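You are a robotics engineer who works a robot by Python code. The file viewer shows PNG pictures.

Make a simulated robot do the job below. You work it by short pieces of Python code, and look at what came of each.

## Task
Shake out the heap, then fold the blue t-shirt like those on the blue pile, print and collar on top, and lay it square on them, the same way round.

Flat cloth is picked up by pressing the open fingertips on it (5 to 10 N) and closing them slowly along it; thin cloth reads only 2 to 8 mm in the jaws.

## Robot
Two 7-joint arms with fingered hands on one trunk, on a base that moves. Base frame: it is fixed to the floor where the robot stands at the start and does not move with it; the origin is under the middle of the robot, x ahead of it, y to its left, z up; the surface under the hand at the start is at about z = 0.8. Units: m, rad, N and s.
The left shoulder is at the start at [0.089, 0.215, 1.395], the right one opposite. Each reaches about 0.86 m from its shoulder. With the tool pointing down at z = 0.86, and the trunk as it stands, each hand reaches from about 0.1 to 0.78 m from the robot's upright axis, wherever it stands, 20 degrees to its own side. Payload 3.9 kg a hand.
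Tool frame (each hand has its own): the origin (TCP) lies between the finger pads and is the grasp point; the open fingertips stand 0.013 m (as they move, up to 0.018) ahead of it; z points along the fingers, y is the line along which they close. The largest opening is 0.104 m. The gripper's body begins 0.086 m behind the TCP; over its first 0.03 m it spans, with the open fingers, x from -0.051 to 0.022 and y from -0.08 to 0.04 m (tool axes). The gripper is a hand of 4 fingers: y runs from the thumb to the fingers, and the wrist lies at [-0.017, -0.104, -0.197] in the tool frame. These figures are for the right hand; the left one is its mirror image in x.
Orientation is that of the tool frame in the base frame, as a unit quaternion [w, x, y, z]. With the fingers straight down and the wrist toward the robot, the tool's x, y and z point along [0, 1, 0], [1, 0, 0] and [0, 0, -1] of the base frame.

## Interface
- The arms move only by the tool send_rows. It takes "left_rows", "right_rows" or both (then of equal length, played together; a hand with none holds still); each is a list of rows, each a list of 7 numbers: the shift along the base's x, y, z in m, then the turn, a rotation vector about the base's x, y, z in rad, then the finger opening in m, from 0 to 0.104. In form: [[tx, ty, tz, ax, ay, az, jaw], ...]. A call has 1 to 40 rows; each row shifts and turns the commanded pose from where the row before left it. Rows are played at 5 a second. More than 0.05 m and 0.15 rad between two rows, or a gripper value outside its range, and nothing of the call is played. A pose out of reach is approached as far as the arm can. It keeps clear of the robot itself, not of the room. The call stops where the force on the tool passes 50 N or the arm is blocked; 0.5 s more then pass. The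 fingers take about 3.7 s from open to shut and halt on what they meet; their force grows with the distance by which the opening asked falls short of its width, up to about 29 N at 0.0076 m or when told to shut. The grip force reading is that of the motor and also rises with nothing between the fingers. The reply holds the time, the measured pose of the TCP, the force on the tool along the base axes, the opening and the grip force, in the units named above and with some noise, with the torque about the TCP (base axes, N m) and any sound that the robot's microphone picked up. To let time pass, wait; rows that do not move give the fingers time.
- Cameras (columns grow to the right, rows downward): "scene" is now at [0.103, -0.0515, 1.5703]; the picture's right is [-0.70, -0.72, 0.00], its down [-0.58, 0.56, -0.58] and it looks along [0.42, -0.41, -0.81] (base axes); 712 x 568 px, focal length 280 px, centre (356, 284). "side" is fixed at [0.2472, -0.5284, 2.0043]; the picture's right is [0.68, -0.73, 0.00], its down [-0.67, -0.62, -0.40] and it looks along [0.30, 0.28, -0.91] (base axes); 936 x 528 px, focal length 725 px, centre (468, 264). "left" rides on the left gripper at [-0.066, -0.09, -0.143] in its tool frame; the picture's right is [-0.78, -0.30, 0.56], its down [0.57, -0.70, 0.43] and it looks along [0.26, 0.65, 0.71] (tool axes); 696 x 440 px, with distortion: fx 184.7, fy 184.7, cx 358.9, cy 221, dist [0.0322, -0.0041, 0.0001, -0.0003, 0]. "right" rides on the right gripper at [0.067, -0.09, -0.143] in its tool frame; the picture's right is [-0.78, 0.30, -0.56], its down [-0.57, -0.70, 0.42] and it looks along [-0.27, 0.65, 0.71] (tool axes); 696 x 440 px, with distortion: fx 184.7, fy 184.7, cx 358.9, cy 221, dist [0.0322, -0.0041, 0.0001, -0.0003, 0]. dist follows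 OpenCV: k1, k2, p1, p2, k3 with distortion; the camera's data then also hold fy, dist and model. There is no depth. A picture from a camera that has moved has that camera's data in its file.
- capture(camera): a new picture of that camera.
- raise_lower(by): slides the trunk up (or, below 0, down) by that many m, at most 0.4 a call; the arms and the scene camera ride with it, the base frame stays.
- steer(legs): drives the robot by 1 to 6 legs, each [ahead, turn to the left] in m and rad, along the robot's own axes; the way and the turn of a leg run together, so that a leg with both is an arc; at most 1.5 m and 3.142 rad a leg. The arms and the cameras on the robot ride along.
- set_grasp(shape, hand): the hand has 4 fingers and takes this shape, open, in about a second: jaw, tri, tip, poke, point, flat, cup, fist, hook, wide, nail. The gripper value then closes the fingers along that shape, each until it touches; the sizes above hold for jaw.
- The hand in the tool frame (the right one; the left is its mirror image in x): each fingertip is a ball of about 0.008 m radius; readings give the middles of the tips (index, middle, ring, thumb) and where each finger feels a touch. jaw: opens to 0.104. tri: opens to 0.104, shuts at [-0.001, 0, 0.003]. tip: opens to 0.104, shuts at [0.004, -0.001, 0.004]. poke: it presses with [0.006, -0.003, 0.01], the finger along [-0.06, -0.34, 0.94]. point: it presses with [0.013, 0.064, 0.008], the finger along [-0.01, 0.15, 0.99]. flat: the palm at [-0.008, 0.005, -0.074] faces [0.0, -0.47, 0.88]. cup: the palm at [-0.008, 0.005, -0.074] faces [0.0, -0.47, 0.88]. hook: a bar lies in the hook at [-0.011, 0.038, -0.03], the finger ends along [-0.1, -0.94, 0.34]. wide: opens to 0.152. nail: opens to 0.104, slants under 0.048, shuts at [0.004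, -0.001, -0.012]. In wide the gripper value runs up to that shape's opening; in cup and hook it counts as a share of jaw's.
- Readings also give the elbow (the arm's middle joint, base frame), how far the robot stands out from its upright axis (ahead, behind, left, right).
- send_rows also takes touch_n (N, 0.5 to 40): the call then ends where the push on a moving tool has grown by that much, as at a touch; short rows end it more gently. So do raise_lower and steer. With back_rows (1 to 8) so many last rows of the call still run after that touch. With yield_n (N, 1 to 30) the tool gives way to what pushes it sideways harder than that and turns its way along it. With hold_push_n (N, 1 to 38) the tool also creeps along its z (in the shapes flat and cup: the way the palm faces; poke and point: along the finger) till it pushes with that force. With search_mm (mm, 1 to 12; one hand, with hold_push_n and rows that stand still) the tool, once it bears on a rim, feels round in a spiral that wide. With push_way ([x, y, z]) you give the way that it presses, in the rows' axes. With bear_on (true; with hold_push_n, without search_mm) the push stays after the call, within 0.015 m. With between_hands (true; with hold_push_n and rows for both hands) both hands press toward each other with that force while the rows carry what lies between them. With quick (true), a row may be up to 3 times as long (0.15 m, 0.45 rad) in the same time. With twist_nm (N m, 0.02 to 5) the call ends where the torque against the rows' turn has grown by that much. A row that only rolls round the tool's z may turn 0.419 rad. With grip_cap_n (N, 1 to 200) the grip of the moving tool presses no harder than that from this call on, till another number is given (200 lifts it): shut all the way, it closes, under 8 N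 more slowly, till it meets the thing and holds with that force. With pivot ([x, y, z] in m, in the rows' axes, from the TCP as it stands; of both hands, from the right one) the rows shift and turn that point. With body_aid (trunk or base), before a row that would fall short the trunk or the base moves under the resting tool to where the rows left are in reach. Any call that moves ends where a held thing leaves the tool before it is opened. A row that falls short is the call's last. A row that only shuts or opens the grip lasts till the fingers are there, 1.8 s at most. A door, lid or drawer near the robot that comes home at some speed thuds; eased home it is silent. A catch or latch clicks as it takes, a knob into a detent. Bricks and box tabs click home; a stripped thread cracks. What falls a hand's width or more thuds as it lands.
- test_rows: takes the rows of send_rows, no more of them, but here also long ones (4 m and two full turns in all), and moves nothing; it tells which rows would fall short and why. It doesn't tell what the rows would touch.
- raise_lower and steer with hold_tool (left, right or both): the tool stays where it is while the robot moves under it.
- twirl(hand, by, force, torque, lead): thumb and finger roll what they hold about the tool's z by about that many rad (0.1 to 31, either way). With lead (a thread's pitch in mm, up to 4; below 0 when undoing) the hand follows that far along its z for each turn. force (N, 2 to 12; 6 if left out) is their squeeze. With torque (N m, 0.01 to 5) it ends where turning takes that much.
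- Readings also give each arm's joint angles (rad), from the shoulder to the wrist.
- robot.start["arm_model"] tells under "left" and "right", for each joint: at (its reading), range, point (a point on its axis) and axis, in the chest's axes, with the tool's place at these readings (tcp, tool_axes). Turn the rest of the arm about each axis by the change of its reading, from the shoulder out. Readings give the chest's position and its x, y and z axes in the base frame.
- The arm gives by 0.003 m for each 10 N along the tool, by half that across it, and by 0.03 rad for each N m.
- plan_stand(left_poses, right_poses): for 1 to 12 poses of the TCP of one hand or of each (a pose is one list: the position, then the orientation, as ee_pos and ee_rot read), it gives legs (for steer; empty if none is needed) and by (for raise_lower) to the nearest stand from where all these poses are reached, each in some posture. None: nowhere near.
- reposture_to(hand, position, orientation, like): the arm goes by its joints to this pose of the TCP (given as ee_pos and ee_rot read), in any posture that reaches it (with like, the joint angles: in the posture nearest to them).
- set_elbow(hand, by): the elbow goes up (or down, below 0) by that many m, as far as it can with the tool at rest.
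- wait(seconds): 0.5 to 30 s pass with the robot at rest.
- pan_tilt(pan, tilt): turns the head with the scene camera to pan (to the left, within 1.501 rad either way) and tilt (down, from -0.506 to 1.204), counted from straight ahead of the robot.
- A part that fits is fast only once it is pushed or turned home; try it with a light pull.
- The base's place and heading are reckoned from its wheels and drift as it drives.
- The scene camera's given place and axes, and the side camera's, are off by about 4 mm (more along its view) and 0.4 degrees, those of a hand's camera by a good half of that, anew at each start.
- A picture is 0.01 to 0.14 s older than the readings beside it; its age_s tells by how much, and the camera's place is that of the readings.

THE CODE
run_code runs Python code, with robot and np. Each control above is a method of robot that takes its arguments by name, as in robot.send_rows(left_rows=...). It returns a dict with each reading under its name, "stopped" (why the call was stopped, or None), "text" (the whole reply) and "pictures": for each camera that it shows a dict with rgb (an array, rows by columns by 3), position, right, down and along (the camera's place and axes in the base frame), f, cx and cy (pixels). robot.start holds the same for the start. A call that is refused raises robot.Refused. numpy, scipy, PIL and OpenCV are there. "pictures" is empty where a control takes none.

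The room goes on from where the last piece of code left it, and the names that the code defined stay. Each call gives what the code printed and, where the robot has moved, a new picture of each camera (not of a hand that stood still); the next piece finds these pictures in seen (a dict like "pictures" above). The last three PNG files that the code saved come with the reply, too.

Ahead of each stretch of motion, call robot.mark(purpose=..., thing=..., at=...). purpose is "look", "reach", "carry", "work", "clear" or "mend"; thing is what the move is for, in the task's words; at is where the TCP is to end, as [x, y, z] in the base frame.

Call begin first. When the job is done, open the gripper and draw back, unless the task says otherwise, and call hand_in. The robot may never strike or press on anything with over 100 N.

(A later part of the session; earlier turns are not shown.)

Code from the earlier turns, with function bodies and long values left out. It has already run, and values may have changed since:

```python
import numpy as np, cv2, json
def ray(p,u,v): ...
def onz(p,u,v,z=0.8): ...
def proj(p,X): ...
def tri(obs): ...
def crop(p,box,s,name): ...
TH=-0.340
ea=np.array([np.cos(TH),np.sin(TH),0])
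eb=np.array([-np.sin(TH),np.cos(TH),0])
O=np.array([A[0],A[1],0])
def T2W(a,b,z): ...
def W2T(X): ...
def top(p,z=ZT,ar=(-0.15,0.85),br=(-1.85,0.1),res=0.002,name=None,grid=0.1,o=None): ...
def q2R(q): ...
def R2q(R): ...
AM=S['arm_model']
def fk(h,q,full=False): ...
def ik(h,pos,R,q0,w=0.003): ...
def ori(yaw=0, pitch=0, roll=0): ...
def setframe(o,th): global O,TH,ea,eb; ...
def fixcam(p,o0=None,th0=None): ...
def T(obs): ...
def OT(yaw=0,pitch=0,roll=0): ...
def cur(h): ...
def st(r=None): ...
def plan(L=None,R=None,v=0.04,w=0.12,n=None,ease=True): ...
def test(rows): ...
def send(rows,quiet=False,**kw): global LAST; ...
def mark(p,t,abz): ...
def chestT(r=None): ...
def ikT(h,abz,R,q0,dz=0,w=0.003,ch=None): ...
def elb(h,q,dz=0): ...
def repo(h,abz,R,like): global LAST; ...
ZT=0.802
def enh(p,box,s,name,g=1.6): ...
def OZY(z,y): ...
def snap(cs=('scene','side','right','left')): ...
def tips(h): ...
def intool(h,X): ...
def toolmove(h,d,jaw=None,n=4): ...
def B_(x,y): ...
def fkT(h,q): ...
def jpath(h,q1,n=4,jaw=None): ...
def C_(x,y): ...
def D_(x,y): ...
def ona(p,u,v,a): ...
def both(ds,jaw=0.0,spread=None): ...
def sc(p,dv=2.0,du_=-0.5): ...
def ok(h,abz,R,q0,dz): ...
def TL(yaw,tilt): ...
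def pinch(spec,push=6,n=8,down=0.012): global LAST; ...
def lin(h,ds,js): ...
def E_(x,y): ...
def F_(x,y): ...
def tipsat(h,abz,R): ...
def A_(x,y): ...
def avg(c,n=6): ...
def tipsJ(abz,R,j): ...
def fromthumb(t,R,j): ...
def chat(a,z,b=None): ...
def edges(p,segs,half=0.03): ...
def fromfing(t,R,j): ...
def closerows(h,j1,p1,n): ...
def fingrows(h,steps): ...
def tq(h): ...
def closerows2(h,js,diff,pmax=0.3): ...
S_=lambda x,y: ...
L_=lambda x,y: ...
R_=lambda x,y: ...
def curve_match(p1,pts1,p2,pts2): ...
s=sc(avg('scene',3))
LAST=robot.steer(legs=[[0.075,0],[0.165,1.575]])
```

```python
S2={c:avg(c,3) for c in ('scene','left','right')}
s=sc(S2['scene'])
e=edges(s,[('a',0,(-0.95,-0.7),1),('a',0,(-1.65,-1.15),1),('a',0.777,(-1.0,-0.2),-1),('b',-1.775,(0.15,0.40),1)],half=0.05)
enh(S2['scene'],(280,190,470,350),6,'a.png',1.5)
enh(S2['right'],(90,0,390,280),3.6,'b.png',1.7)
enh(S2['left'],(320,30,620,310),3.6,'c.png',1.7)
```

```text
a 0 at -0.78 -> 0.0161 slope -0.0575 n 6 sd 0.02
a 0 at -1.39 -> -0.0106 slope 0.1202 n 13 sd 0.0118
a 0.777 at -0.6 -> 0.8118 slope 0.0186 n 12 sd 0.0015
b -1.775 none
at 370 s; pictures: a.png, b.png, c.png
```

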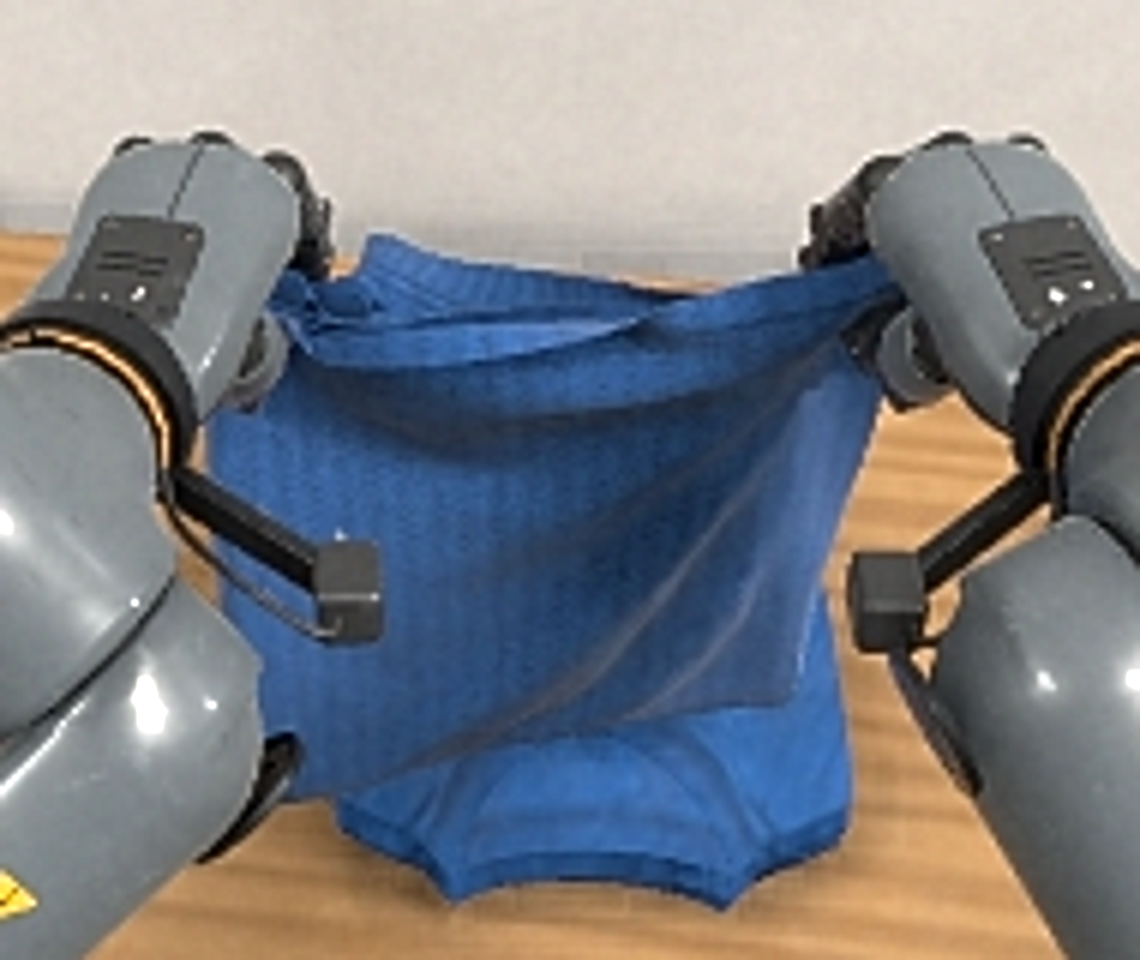

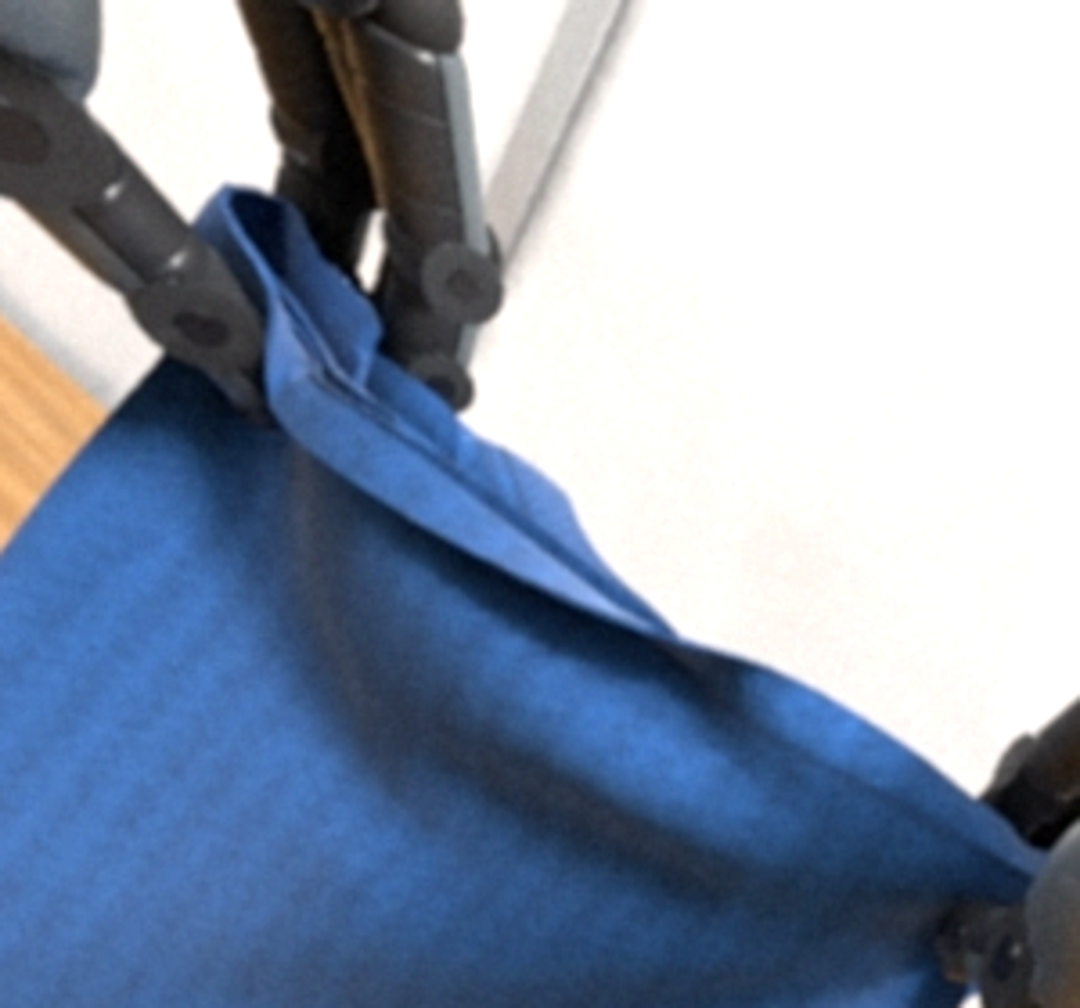

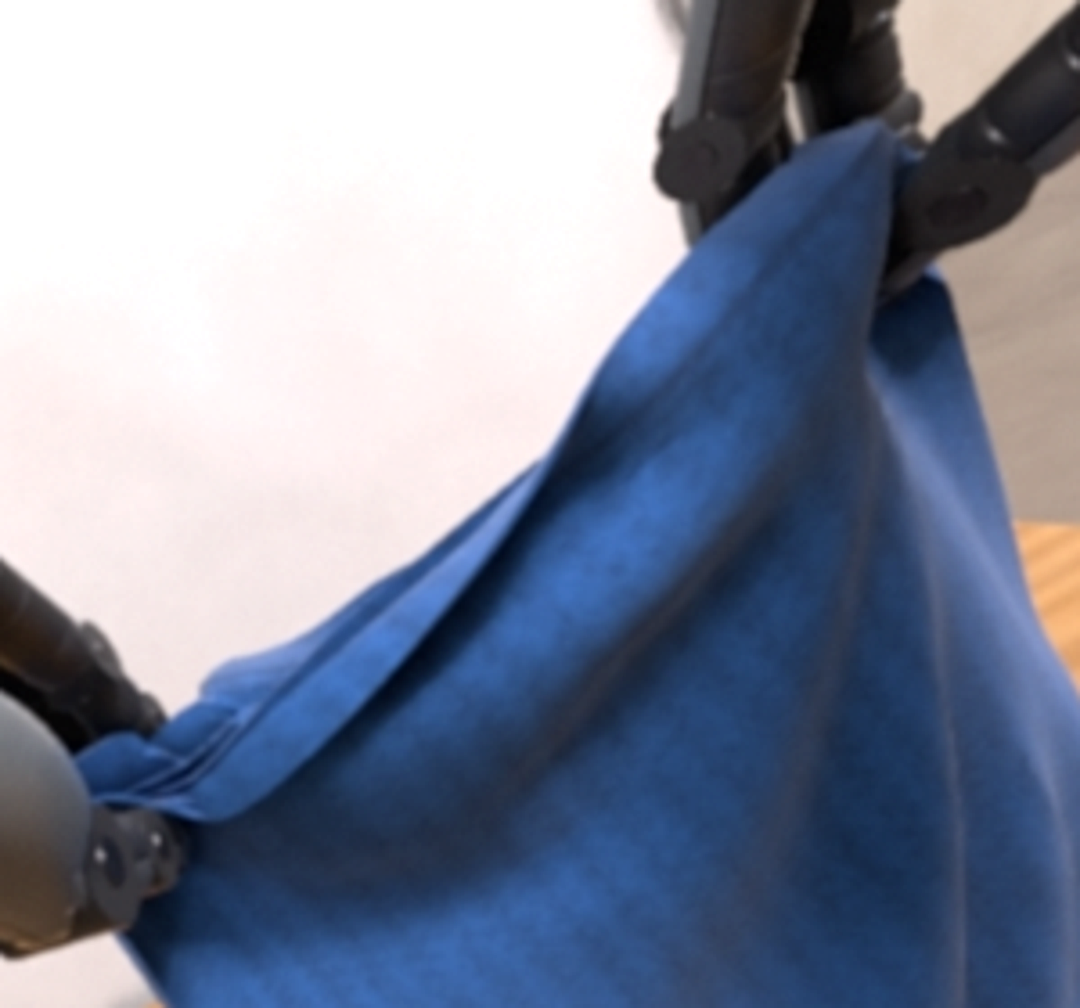

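```python
for x in e: print(np.round(x,4).tolist())
top(s,ZT,(-0.1,0.9),(-1.9,0.1),0.0018,'a.png')
```

```text
[[-0.95, 0.015], [-0.8154, 0.039], [-0.7577, 0.0295], [-0.7385, 0.019], [-0.7192, -0.0265], [-0.7, 0.0205]]
[[-1.65, -0.0305], [-1.6115, -0.035], [-1.5731, -0.041], [-1.4962, -0.043], [-1.4577, -0.042], [-1.4192, 0.003], [-1.3808, 0.004], [-1.3423, 0.005], [-1.3038, 0.0055], [-1.2654, 0.007], [-1.2269, 0.0085], [-1.1885, 0.01], [-1.15, 0.0105]]
[[-0.9385, 0.804], [-0.8769, 0.8055], [-0.8154, 0.807], [-0.7538, 0.8135], [-0.6923, 0.8095], [-0.6308, 0.811], [-0.5692, 0.8125], [-0.5077, 0.8145], [-0.4462, 0.814], [-0.3846, 0.815], [-0.3231, 0.8165], [-0.2615, 0.818]]
[]
at 370 s; pictures: a.png
```

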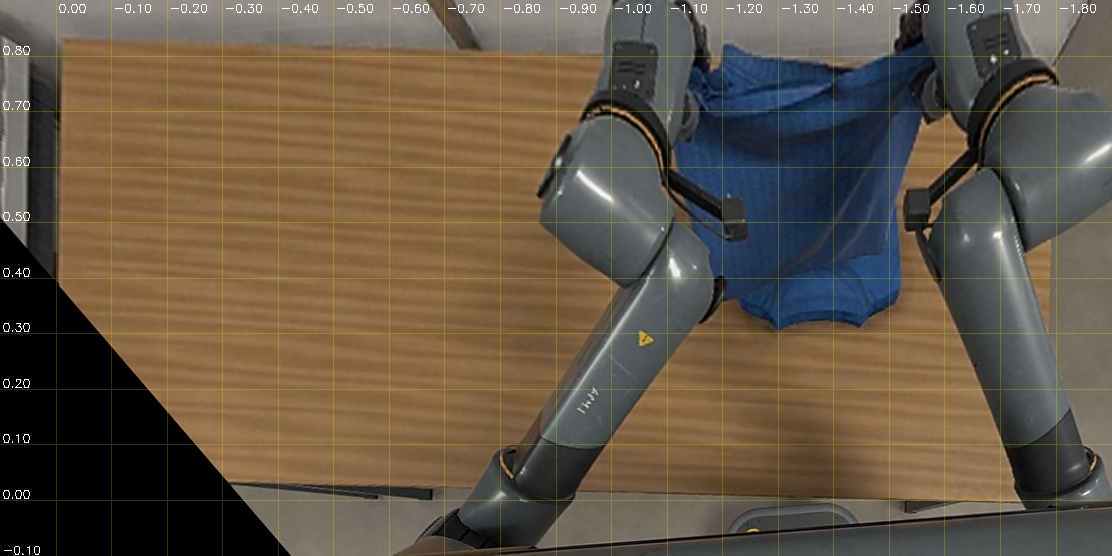

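```python
piv=T2W(0.007,-1.343,0)
th=TH-0.023
ea_=np.array([np.cos(th),np.sin(th),0]);eb_=np.array([-np.sin(th),np.cos(th),0])
setframe((piv+1.34*eb_)[:2],th)
e=edges(s,[('a',0,(-1.40,-1.12),1),('a',0,(-0.62,-0.35),1),('a',0.777,(-0.95,-0.2),-1),('b',-1.775,(0.22,0.42),1),('b',0,(0.45,0.75),-1)],half=0.025)
st()
for h in('left','right'): print([j['range'] for j in robot.start['arm_model'][h]['joints']] if 'joints' in robot.start['arm_model'][h] else robot.start['arm_model'][h].keys())
# pile near features
for nm,(u,v) in dict(neckL=(280+455/6,190+885/6),neckR=(280+727/6,190+890/6),shL=(280+337/6,190+803/6),shR=(280+850/6,190+805/6)).items(): print(nm,np.round(W2T(onz(s,u,v,0.85)),3))
```

```text
a 0 at -1.26 -> -0.0015 slope 0.0071 n 14 sd 0.0005
a 0 at -0.485 -> -0.0005 slope 0.0077 n 14 sd 0.0005
a 0.777 at -0.564 -> 0.7882 slope 0.003 n 13 sd 0.0005
b -1.775 at 0.405 -> -1.7767 slope 0.0162 n 3 sd 0.0001
b 0 at 0.596 -> 0.0124 slope 0.0032 n 13 sd 0.0023
t 369.1 stopped None chest [-0.209 -1.341  1.443] head 0.101
  left [ 0.3378 -1.2247  1.2007] F [-0.5, 0.5, -1.0] w 0.0054 g 28.6 q [0.115, 0.422, -0.672, 2.155, -0.342, -0.997, 0.778] elb [-0.11 -1.01  1.18]
  right [ 0.3608 -1.437   1.2003] F [1.3, 0.4, -1.1] w 0.0038 g 29.0 q [-0.068, 0.347, -0.375, 2.246, -0.068, -0.892, 0.379] elb [-0.1  -1.64  1.17]
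dict_keys(['at', 'range', 'point', 'axis', 'slides', 'tcp', 'tool_axes'])
dict_keys(['at', 'range', 'point', 'axis', 'slides', 'tcp', 'tool_axes'])
neckL [ 0.284 -1.294  0.85 ]
neckR [ 0.295 -1.433  0.85 ]
shL [ 0.325 -1.228  0.85 ]
shR [ 0.35  -1.498  0.85 ]
at 370 s; pictures: none, as the robot has not moved
```

```python
OTAB,THTAB=O.copy(),TH
setframe(T2W(0.3375,-1.363,0)[:2],TH+0.072)
st()
print(AM['left']['range'],AM['right']['range'])
path=[(0.02,1.2,0.55),(0.18,1.2,0.7),(0.34,1.19,0.85),(0.34,1.14,0.85),(0.26,1.08,0.85),(0.16,0.99,0.85),(0.08,0.92,0.85),(0.035,0.875,0.85),(-0.06,0.88,0.8)]
for dz in (0,-0.06,-0.12,-0.18):
    print('dz',dz)
    for h,sg in(('left',1),('right',-1)):
        q=LAST[h+'_joint angles']
        out=[]
        for u,z,p in path:
            q,ep,er=ikT(h,(u,sg*0.107,z),OT(-0.2*sg,p),q,dz)
            out.append((round(ep,3),round(er,2),round(q[3],2),round(q[5],2),float(elb(h,q,dz)[2])))
        print(' ',h,[tuple(float(y) for y in x) for x in out])
```

```text
t 369.1 stopped None chest [-0.543  0.061  1.443] head 0.029
  left [0.0103 0.1379 1.2007] F [-0.5, 0.5, -1.0] w 0.0054 g 28.6 q [0.115, 0.422, -0.672, 2.155, -0.342, -0.997, 0.778] elb [-0.42  0.39  1.18]
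  right [ 0.0179 -0.0755  1.2003] F [1.3, 0.4, -1.1] w 0.0038 g 29.0 q [-0.068, 0.347, -0.375, 2.246, -0.068, -0.892, 0.379] elb [-0.46 -0.25  1.17]
[[-1.15192, 2.96706], [-0.40143, 2.56563], [-2.56563, 2.56563], [0.03491, 2.51327], [-2.86234, 2.86234], [-2.00713, 2.00713], [-3.00197, 3.00197]] [[-1.15192, 2.96706], [-0.40143, 2.56563], [-2.56563, 2.56563], [0.03491, 2.51327], [-2.86234, 2.86234], [-2.00713, 2.00713], [-3.00197, 3.00197]]
dz 0
  left [(0.0, 0.0, 2.08, -1.01, 1.17), (0.0, 0.0, 1.49, -0.61, 1.21), (0.001, 0.0, 0.26, 0.12, 1.36), (0.014, 0.01, 0.36, 0.19, 1.34), (0.0, 0.0, 0.87, -0.02, 1.24), (0.0, 0.0, 1.08, 0.17, 1.18), (0.0, 0.0, 1.06, 0.4, 1.16), (0.0, 0.0, 0.94, 0.58, 1.16), (0.0, 0.0, 1.33, 0.45, 1.16)]
  right [(0.0, 0.0, 2.25, -0.88, 1.17), (0.0, 0.0, 1.68, -0.56, 1.19), (0.0, 0.0, 0.69, -0.01, 1.28), (0.0, 0.0, 0.35, 0.23, 1.31), (0.0, 0.0, 0.92, 0.08, 1.21), (0.0, 0.0, 1.08, 0.21, 1.17), (0.0, 0.0, 1.06, 0.4, 1.16), (0.0, 0.0, 0.95, 0.56, 1.15), (0.0, 0.0, 1.29, 0.47, 1.16)]
dz -0.06
  left [(0.0, 0.0, 2.18, -1.18, 1.12), (0.0, 0.0, 1.6, -0.76, 1.16), (0.001, 0.0, 0.51, -0.03, 1.28), (0.001, 0.0, 0.21, 0.14, 1.31), (0.0, 0.0, 0.94, -0.05, 1.18), (0.0, 0.0, 1.16, 0.06, 1.13), (0.0, 0.0, 1.19, 0.24, 1.11), (0.0, 0.0, 1.13, 0.37, 1.11), (0.0, 0.0, 1.43, 0.32, 1.12)]
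  right [(0.0, 0.0, 2.35, -1.07, 1.11), (0.0, 0.0, 1.78, -0.72, 1.14), (0.0, 0.0, 0.88, -0.18, 1.22), (0.0, 0.0, 0.73, -0.04, 1.22), (0.0, 0.0, 1.13, -0.09, 1.14), (0.0, 0.0, 1.31, 0.04, 1.1), (0.0, 0.0, 1.34, 0.22, 1.09), (0.0, 0.0, 1.27, 0.36, 1.09), (0.0, 0.0, 1.56, 0.31, 1.11)]
dz -0.12
  left [(0.0, 0.0, 2.23, -1.35, 1.08), (0.0, 0.0, 1.68, -0.89, 1.12), (0.0, 0.0, 0.64, -0.2, 1.2), (0.0, 0.0, 0.49, -0.02, 1.22), (0.0, 0.0, 0.96, 0.21, 1.12), (0.0, 0.0, 1.21, 0.11, 1.07), (0.0, 0.0, 1.36, 0.12, 1.05), (0.0, 0.0, 1.35, 0.24, 1.05), (0.0, 0.0, 1.62, 0.21, 1.07)]
  right [(0.0, 0.0, 2.4, -1.27, 1.07), (0.0, 0.0, 1.84, -0.87, 1.09), (0.0, 0.0, 1.0, -0.32, 1.17), (0.0, 0.0, 0.91, -0.21, 1.16), (0.0, 0.0, 1.29, -0.25, 1.09), (0.0, 0.0, 1.51, -0.13, 1.04), (0.0, 0.0, 1.56, 0.04, 1.03), (0.0, 0.0, 1.53, 0.18, 1.03), (0.0, 0.0, 1.8, 0.16, 1.06)]
dz -0.18
  left [(0.0, 0.0, 2.25, -1.51, 1.04), (0.0, 0.0, 1.71, -1.01, 1.08), (0.0, 0.0, 0.78, -0.36, 1.16), (0.0, 0.0, 0.67, -0.23, 1.15), (0.0, 0.0, 1.16, -0.37, 1.06), (0.0, 0.0, 1.42, -0.26, 0.99), (0.0, 0.0, 1.48, -0.3, 0.98), (0.0, 0.0, 1.49, -0.42, 0.99), (0.0, 0.0, 1.76, -0.45, 0.99)]
  right [(0.0, 0.0, 2.42, -1.45, 1.03), (0.0, 0.0, 1.87, -1.0, 1.06), (0.0, 0.0, 1.07, -0.45, 1.13), (0.0, 0.0, 1.02, -0.35, 1.12), (0.0, 0.0, 1.41, -0.4, 1.04), (0.0, 0.0, 1.66, -0.3, 0.98), (0.0, 0.0, 1.76, -0.13, 0.97), (0.0, 0.0, 1.75, 0.01, 0.98), (0.0, 0.0, 2.0, 0.0, 1.01)]
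at 370 s; pictures: none, as the robot has not moved
```

```python
mark('carry','folded blue t-shirt',(0.28,0.0,1.21))
rows=plan(L=[((0.28,0.108,1.225),OT(-0.2,0.75),None)],R=[((0.28,-0.107,1.195),OT(0.2,0.75),None)],v=0.022)
print(len(rows['left_rows']),test(rows))
send(rows)
```

```text
test 14 every row is in reach
left fingertips at the last pose, as now bent (base frame): [[0.617, -1.481, 1.232], [0.627, -1.465, 1.232], [0.628, -1.444, 1.229], [0.607, -1.465, 1.221]]
right fingertips at the last pose, as now bent (base frame): [[0.561, -1.669, 1.2], [0.558, -1.688, 1.199], [0.551, -1.706, 1.197], [0.548, -1.677, 1.193]]
14 every row is in reach
left fingertips at the last pose, as now bent (base frame): [[0.617, -1.481, 1.232], [0.627, -1.465, 1.232], [0.628, -1.444, 1.229], [0.607, -1.465, 1.221]]
right fingertips at the last pose, as now bent (base frame): [[0.561, -1.669, 1.2], [0.558, -1.688, 1.199], [0.551, -1.706, 1.197], [0.548, -1.677, 1.193]]
t 373.4 stopped None chest [-0.544  0.061  1.443] head 0.029
  left [0.2787 0.1078 1.2254] F [-0.5, 0.2, -0.7] w 0.0051 g 28.8 q [0.81, 0.204, -0.578, 1.0, -0.449, -0.384, 1.086] elb [-0.24  0.3   1.27]
  right [ 0.2794 -0.1072  1.1952] F [1.3, 0.6, -1.2] w 0.0038 g 28.6 q [0.604, 0.251, -0.218, 1.185, 0.054, -0.335, 0.326] elb [-0.27 -0.2   1.23]
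  > left joints allow a turn about the tool's z of: [1.396, -1.571]
  > right joints allow a turn about the tool's z of: [0.349, -0.524]
at 374 s; pictures: scene, right, left, side
```

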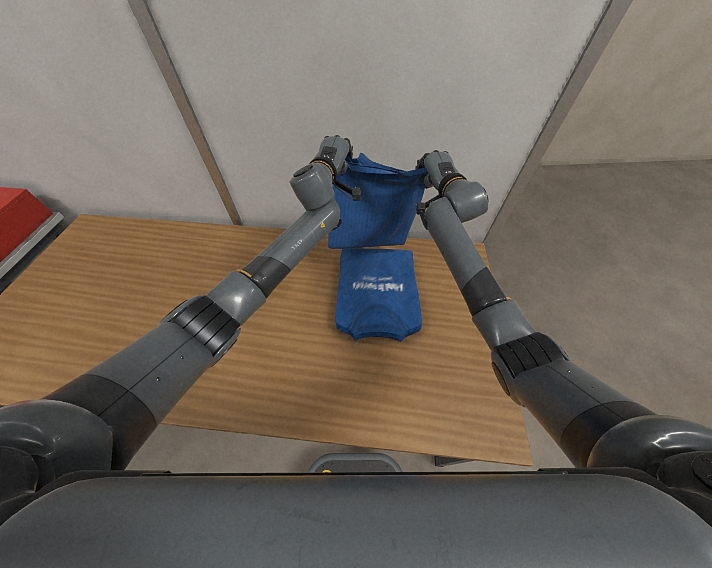

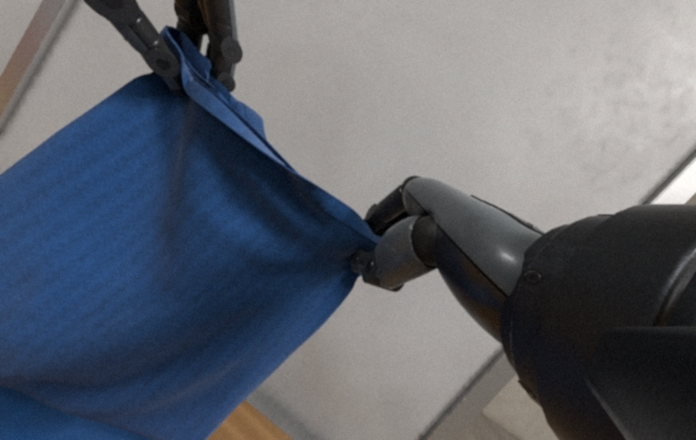

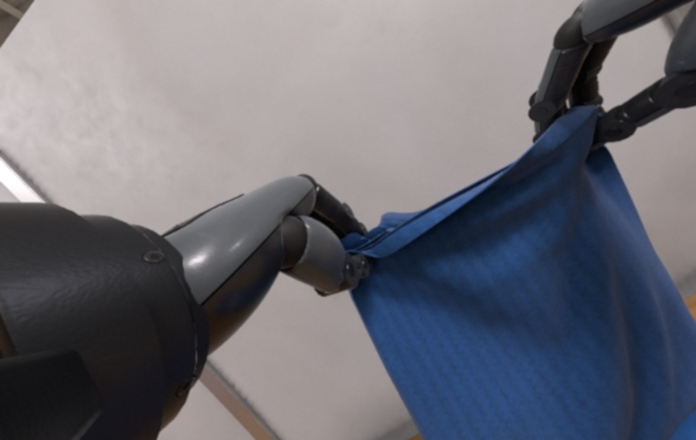

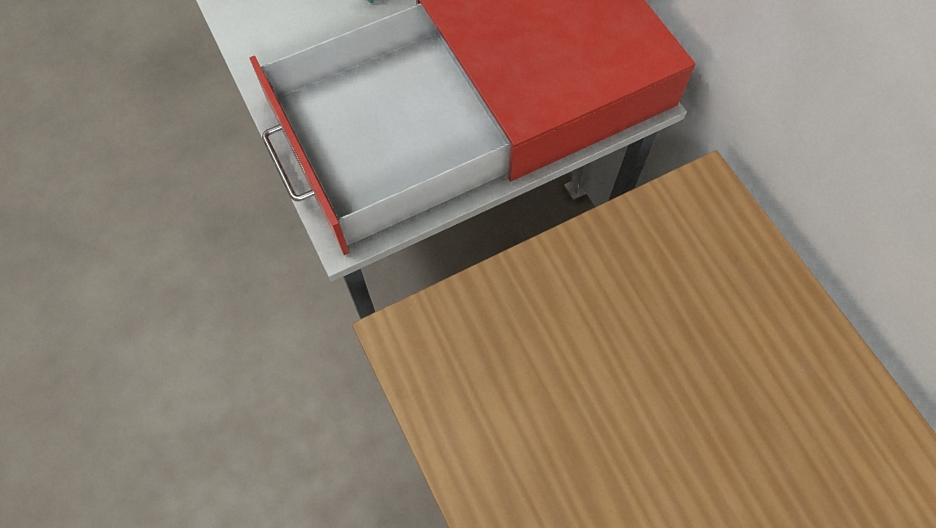

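```python
S3={c:avg(c,n) for c,n in (('scene',5),('right',1),('left',1))}
s3=sc(S3['scene'])
enh(S3['scene'],(300,130,460,350),5,'a.png',1.4)
top(s3,0.85,(-0.12,0.42),(-0.25,0.25),0.0005,'b.png',grid=0.05)
```

```text
at 377 s; pictures: a.png, b.png
```

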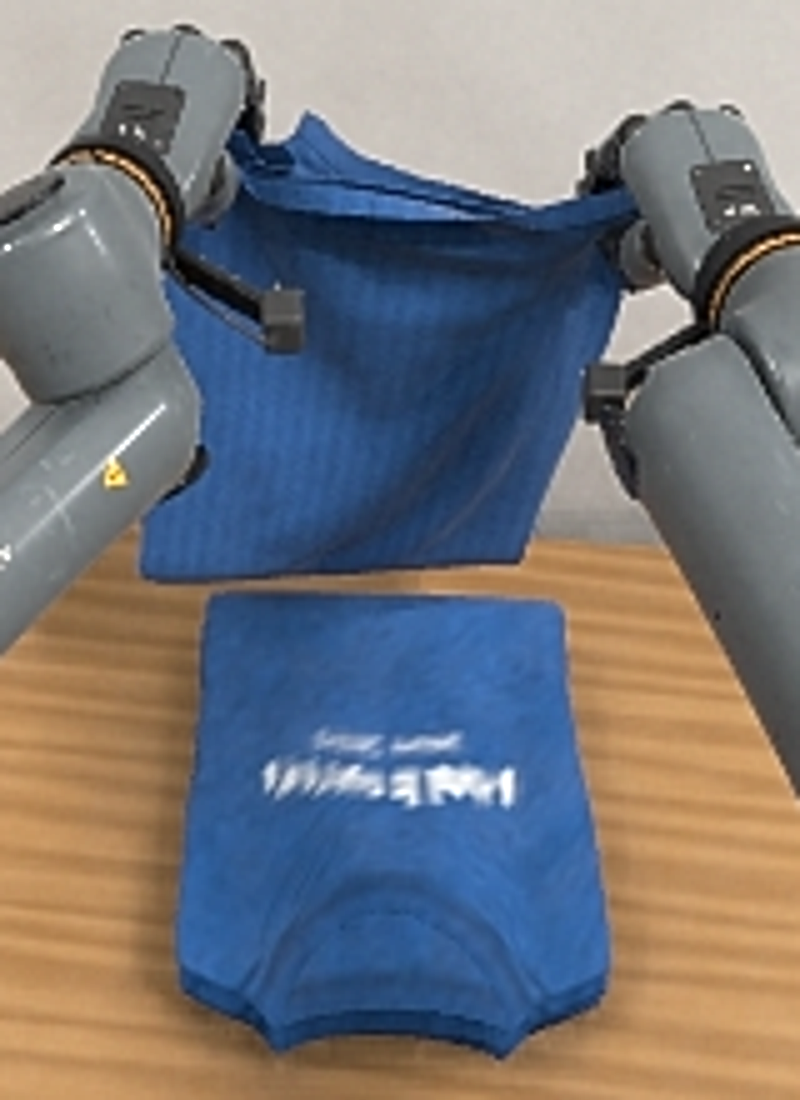

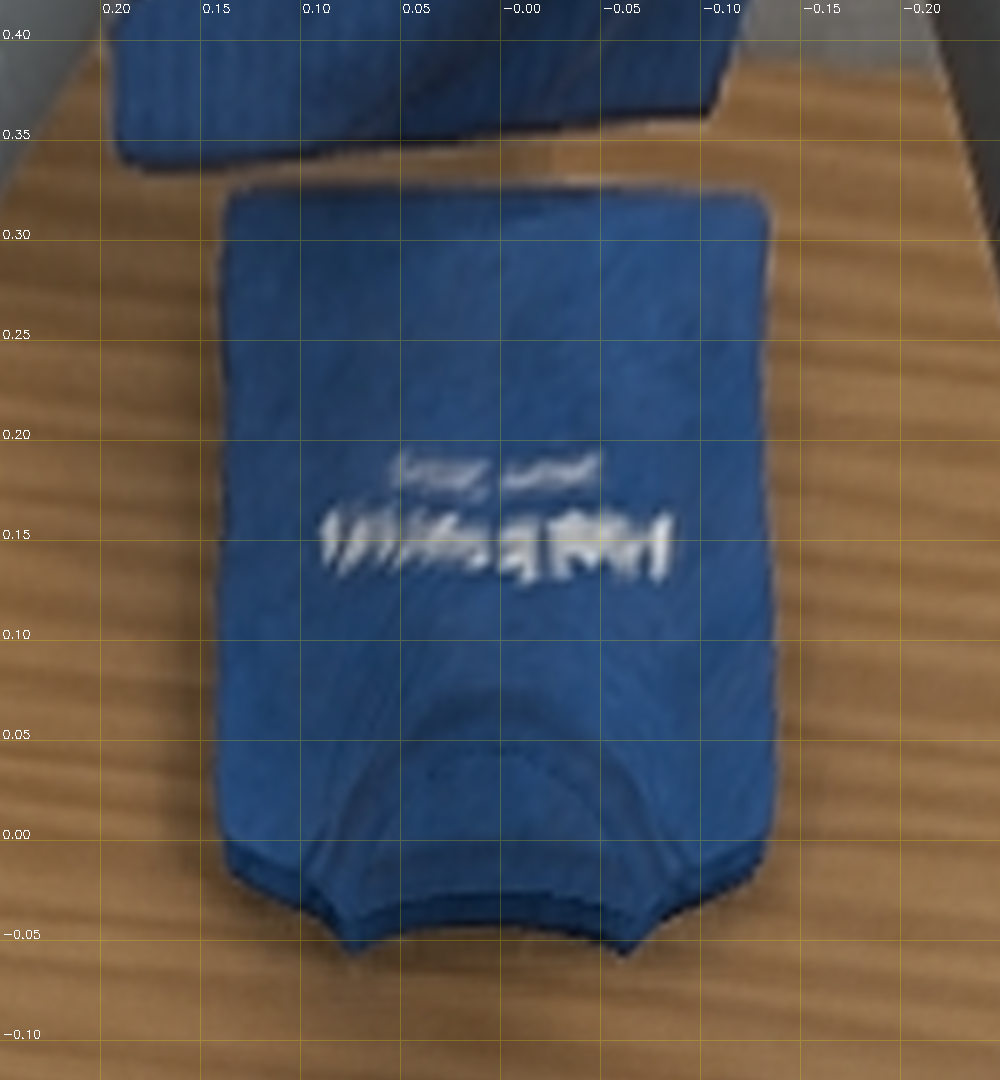

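```python
def onu(p,u,v,a):
    o,d=ray(p,u,v);o=W2T(o);d=np.array([d@ea,d@eb,d[2]]);return np.round(o+d*(a-o[0])/d[0],3)
for a in (0.22,0.25,0.28,0.31): print(a,onu(s3,328.4,245.6,a),onu(s3,404.8,242.4,a))
print('neck',onu(s3,361,152.4,0.31))
for h in('left','right'): print(h,(proj(s3,cur(h)[0])-[300,130])*5)
enh(S3['right'],(0,0,450,440),2.3,'a.png',1.7)
enh(S3['left'],(300,40,696,440),2.5,'b.png',1.7)
```

```text
0.22 [0.22  0.169 0.973] [ 0.22  -0.078  0.994]
0.25 [0.25  0.174 0.941] [ 0.25  -0.085  0.964]
0.28 [0.28  0.179 0.91 ] [ 0.28  -0.092  0.933]
0.31 [0.31  0.184 0.878] [ 0.31  -0.098  0.902]
neck [0.31  0.067 1.24 ]
left [[228.00284405 169.59068223]]
right [[620.54581553 225.72565149]]
at 377 s; pictures: a.png, b.png
```

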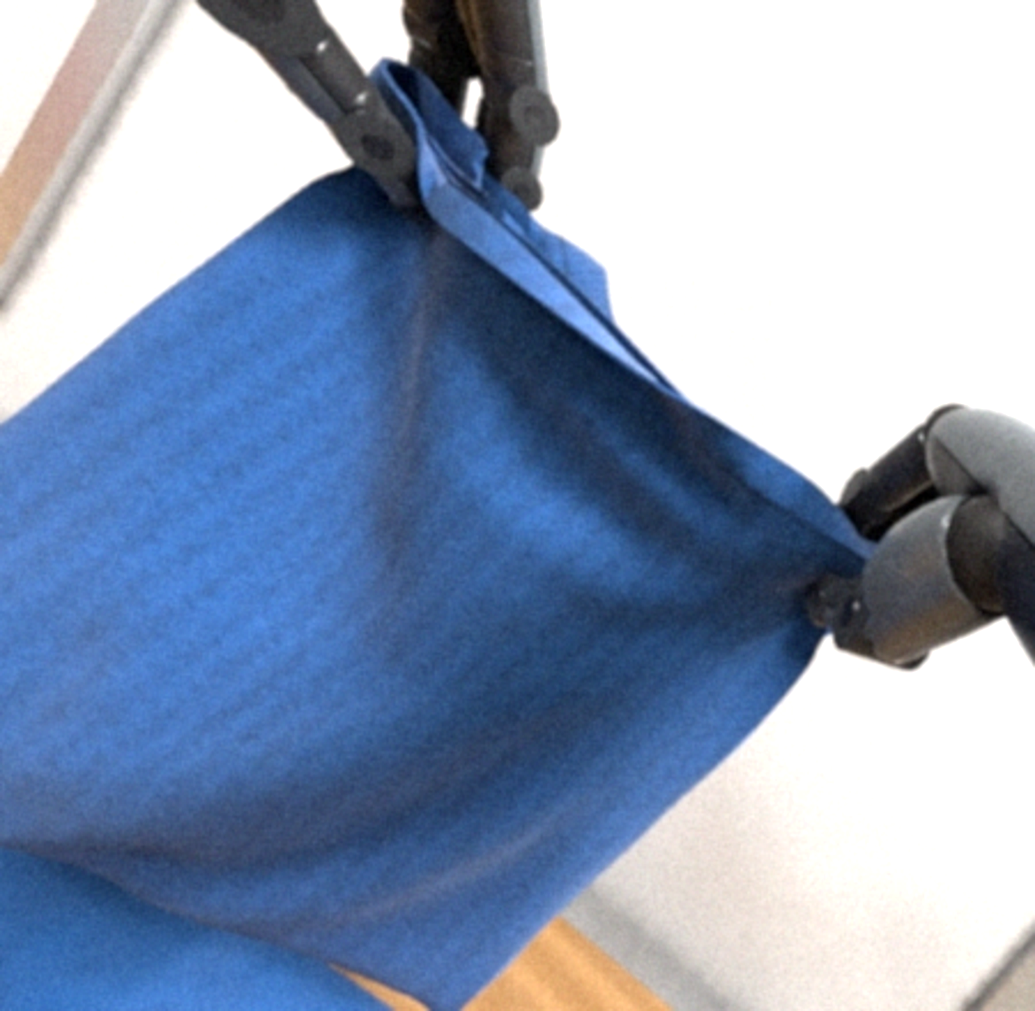

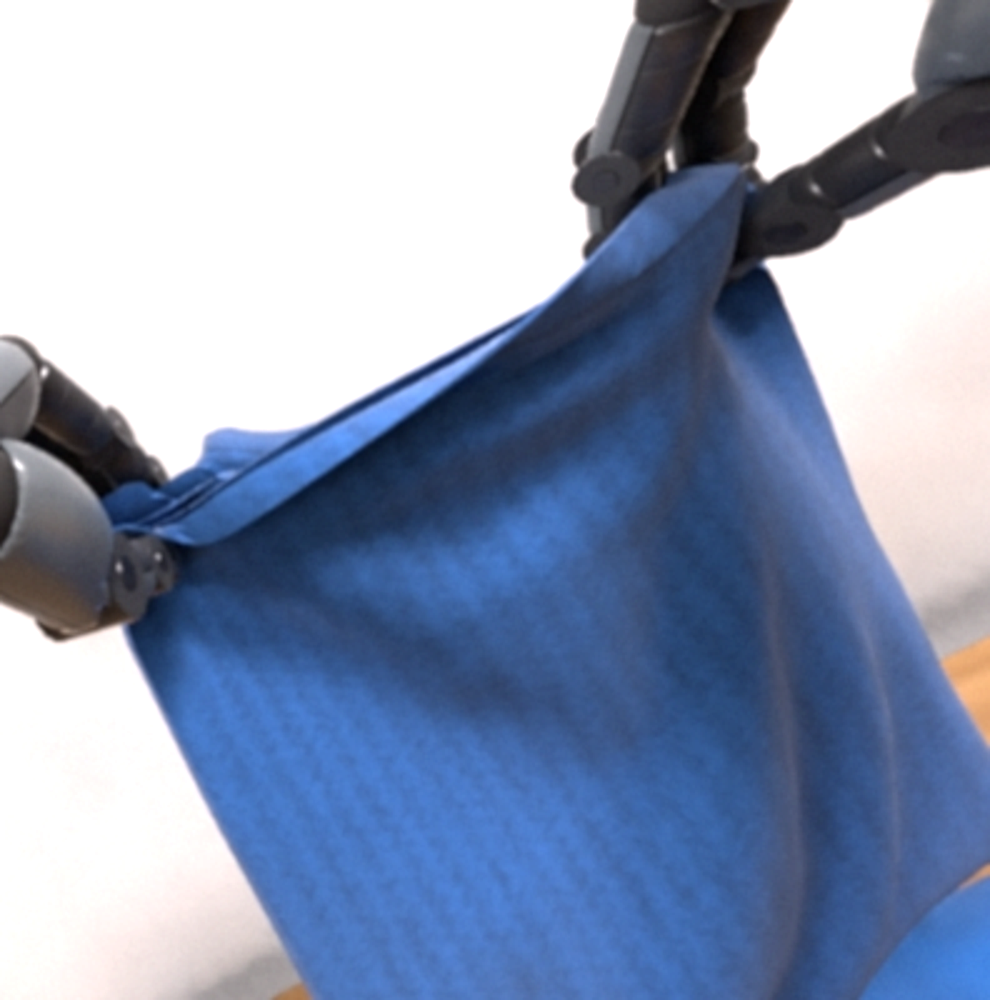

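```python
LAST=robot.raise_lower(by=-0.13,hold_tool='both')
st()
S4={c:avg(c,n) for c,n in (('scene',5),('right',2),('left',2))}
s4=sc(S4['scene'])
enh(S4['scene'],(300,80,460,300),5,'a.png',1.4)
```

```text
t 379.9 stopped None chest [-0.543  0.061  1.316] head 0.029
  left [0.2797 0.1083 1.226 ] F [-0.5, 0.3, -1.0] w 0.0051 g 29.0 q [0.983, 0.365, -0.653, 1.232, -0.033, -0.649, 0.888] elb [-0.21  0.33  1.19]
  right [ 0.2799 -0.1072  1.196 ] F [1.4, 0.5, -0.9] w 0.0038 g 28.5 q [0.724, 0.377, -0.241, 1.388, 0.183, -0.625, 0.353] elb [-0.24 -0.23  1.14]
at 382 s; pictures: scene, side, a.png
```

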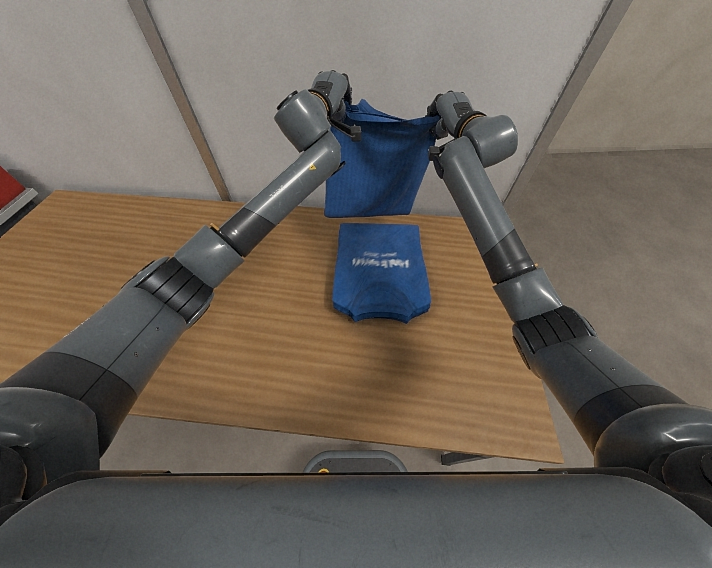

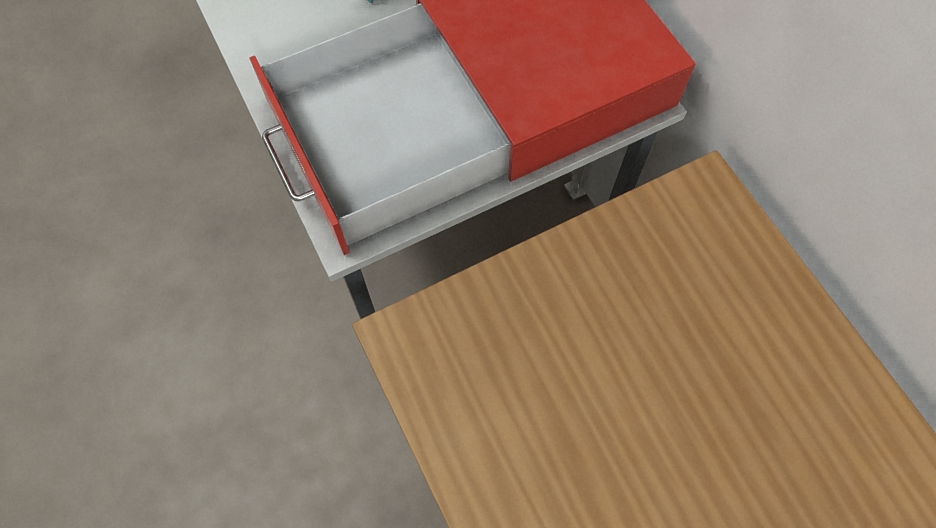

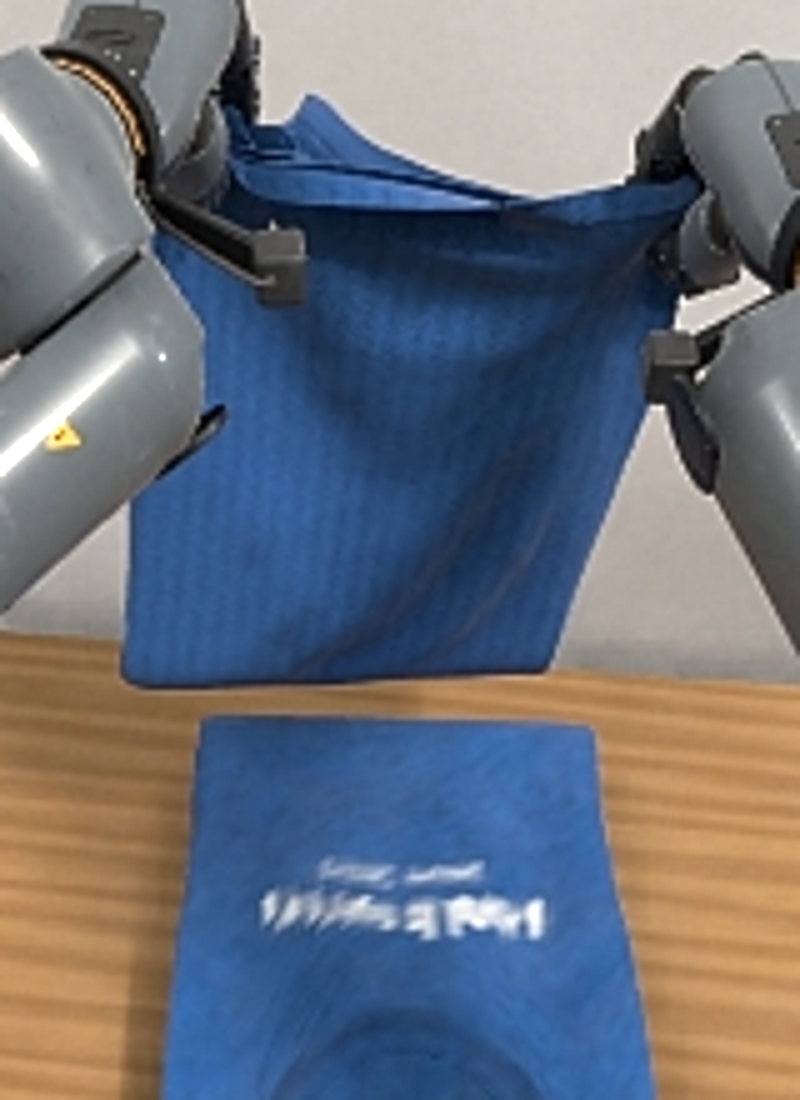

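```python
def edge_v(p,u,v0,v1,w=2):
    # sub-pixel row where blue ends/starts along a column
    rgb=p['rgb'].astype(float);c=rgb[:,u-w:u+w+1].mean(1);f=c[:,0]
    seg=f[v0:v1+1];lo,hi=seg[0],seg[-1];m=(lo+hi)/2
    for i in range(len(seg)-1):
        if (seg[i]-m)*(seg[i+1]-m)<=0: return v0+i+(m-seg[i])/(seg[i+1]-seg[i])
def edge_u(p,v,u0,u1,w=1):
    rgb=p['rgb'].astype(float);f=rgb[v-w:v+w+1].mean(0)[:,0]
    seg=f[u0:u1+1];lo,hi=seg[0],seg[-1];m=(lo+hi)/2
    for i in range(len(seg)-1):
        if (seg[i]-m)*(seg[i+1]-m)<=0: return u0+i+(m-seg[i])/(seg[i+1]-seg[i])
# hanging fold, left and right ends
aL=(edge_u(s3,241,324,332),edge_v(s3,334,242,249));bL=(edge_u(s4,212,320,328),edge_v(s4,331,213,221))
aR=(edge_u(s3,239,401,409),edge_v(s3,400,239,246));bR=(edge_u(s4,210,406,415),edge_v(s4,405,210,218))
print(aL,bL,aR,bR)
print('L',T([(s3,*aL),(s4,*bL)]),'R',T([(s3,*aR),(s4,*bR)]))
pL=(edge_u(s3,254,337,345),edge_v(s3,348,247,252));qL=(edge_u(s4,228,335,344),edge_v(s4,347,220,227))
pR=(edge_u(s3,255,409,417),edge_v(s3,405,246,253));qR=(edge_u(s4,230,415,424),edge_v(s4,411,221,228))
print('pile far L',T([(s3,*pL),(s4,*qL)]),'R',T([(s3,*pR),(s4,*qR)]))
print('R by hand cams',T([(s4,*bR),(S4['right'],195.5,441),(S4['left'],706,380)]))
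top(s4,0.85,(-0.12,0.42),(-0.25,0.25),0.0005,'b.png',grid=0.05)
enh(S4['right'],(0,0,450,440),2.3,'a.png',1.7)
```

```text
(np.float64(327.5892857142857), np.float64(246.4266917293233)) (np.float64(323.61038961038963), np.float64(217.44077134986225)) (np.float64(404.58673469387753), np.float64(242.47032967032968)) (np.float64(410.40932642487047), np.float64(214.41346153846155))
L (array([0.246, 0.177, 0.941]), [array([-0.3,  0. ]), array([ 0.3, -0. ])]) R (array([ 0.295, -0.095,  0.917]), [array([ 0.1, -0. ]), array([-0.1, -0. ])])
pile far L (array([0.329, 0.14 , 0.847]), [array([ 0.3, -0. ]), array([-0.3,  0. ])]) R (array([ 0.319, -0.135,  0.855]), [array([0.1, 0. ]), array([-0.1, -0. ])])
R by hand cams (array([ 0.289, -0.092,  0.921]), [array([-0.4,  0.3]), array([-4.5,  5.1]), array([-6.3, -6.9])])
at 382 s; pictures: b.png, a.png
```

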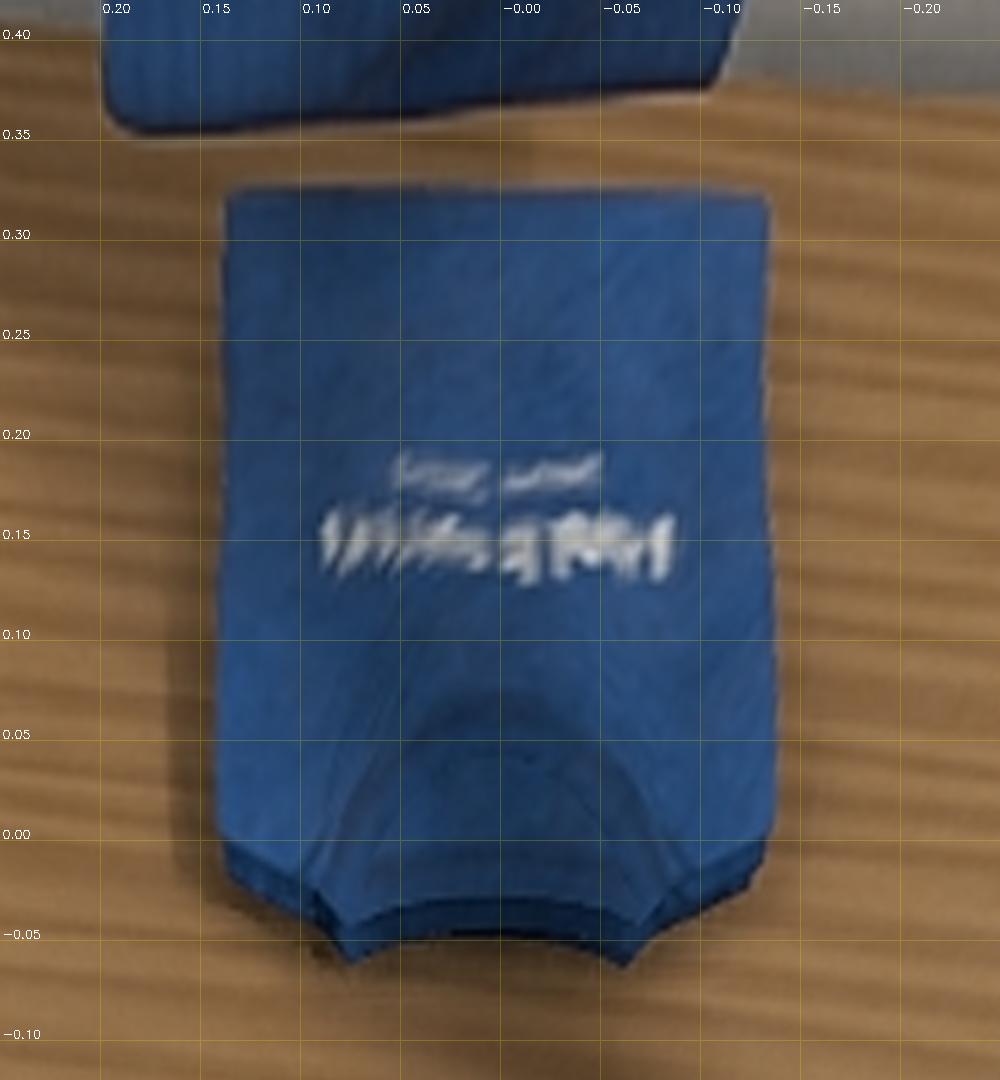

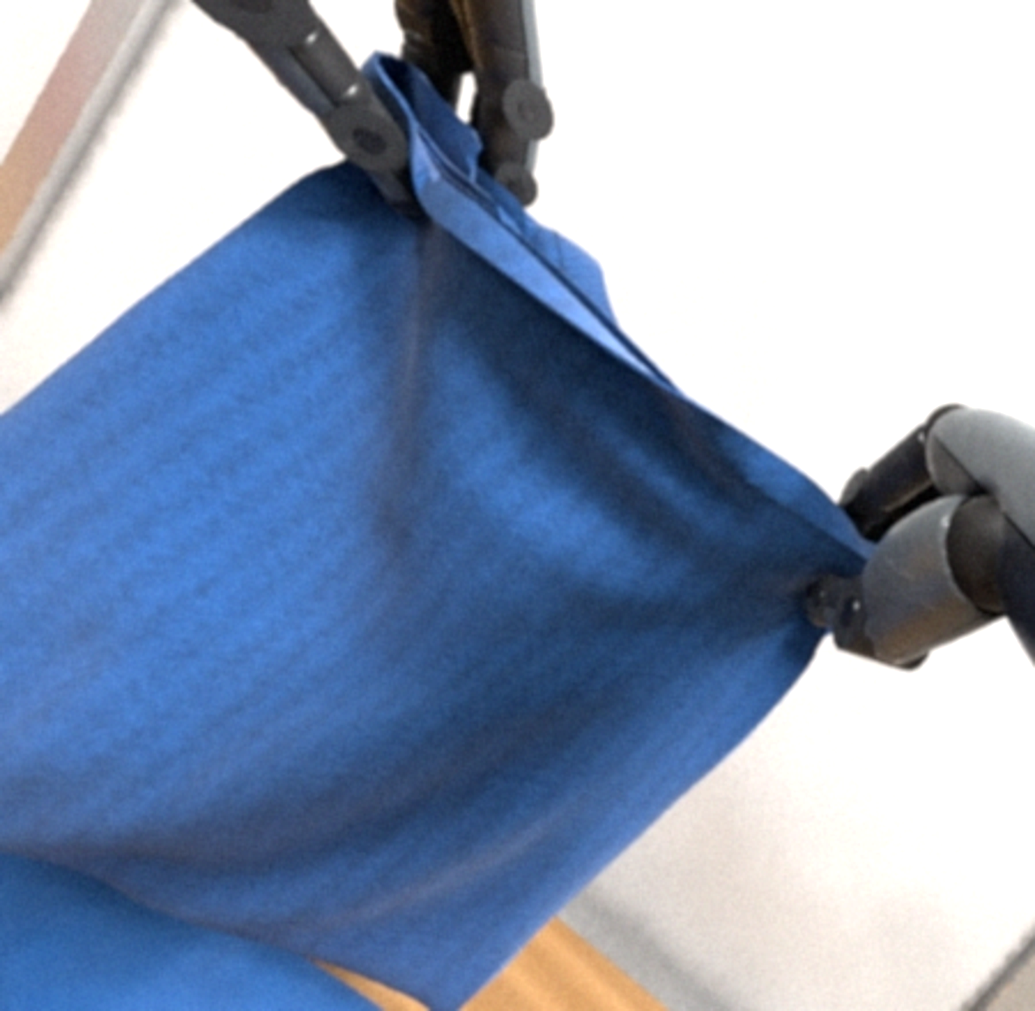

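```python
mark('carry','folded blue t-shirt',(0.365,0.0,1.15))
rows=plan(L=[((0.335,0.110,1.195),OT(-0.22,0.85),None),((0.368,0.110,1.152),OT(-0.25,0.92),None)],R=[((0.33,-0.106,1.182),OT(0.2,0.85),None),((0.358,-0.106,1.15),OT(0.2,0.92),None)],v=0.016)
r=robot.test_rows(**rows);print(len(rows['left_rows']),r['text'][:600])
```

```text
9 left hand would fall short: row 8 (row 8: the arm is stretched; short by 0.005 m and 0.0 rad; another posture of the arm reaches the last pose; with body_aid the robot looks for a place from which the rows are in reach)
left fingertips at the last pose, as now bent (base frame): [[0.701, -1.504, 1.159], [0.711, -1.488, 1.16], [0.714, -1.468, 1.156], [0.693, -1.488, 1.146]]
right fingertips at the last pose, as now bent (base frame): [[0.636, -1.689, 1.156], [0.633, -1.708, 1.155], [0.626, -1.727, 1.152], [0.624, -1.697, 1.147]]
at 383 s; pictures: scene, side
```

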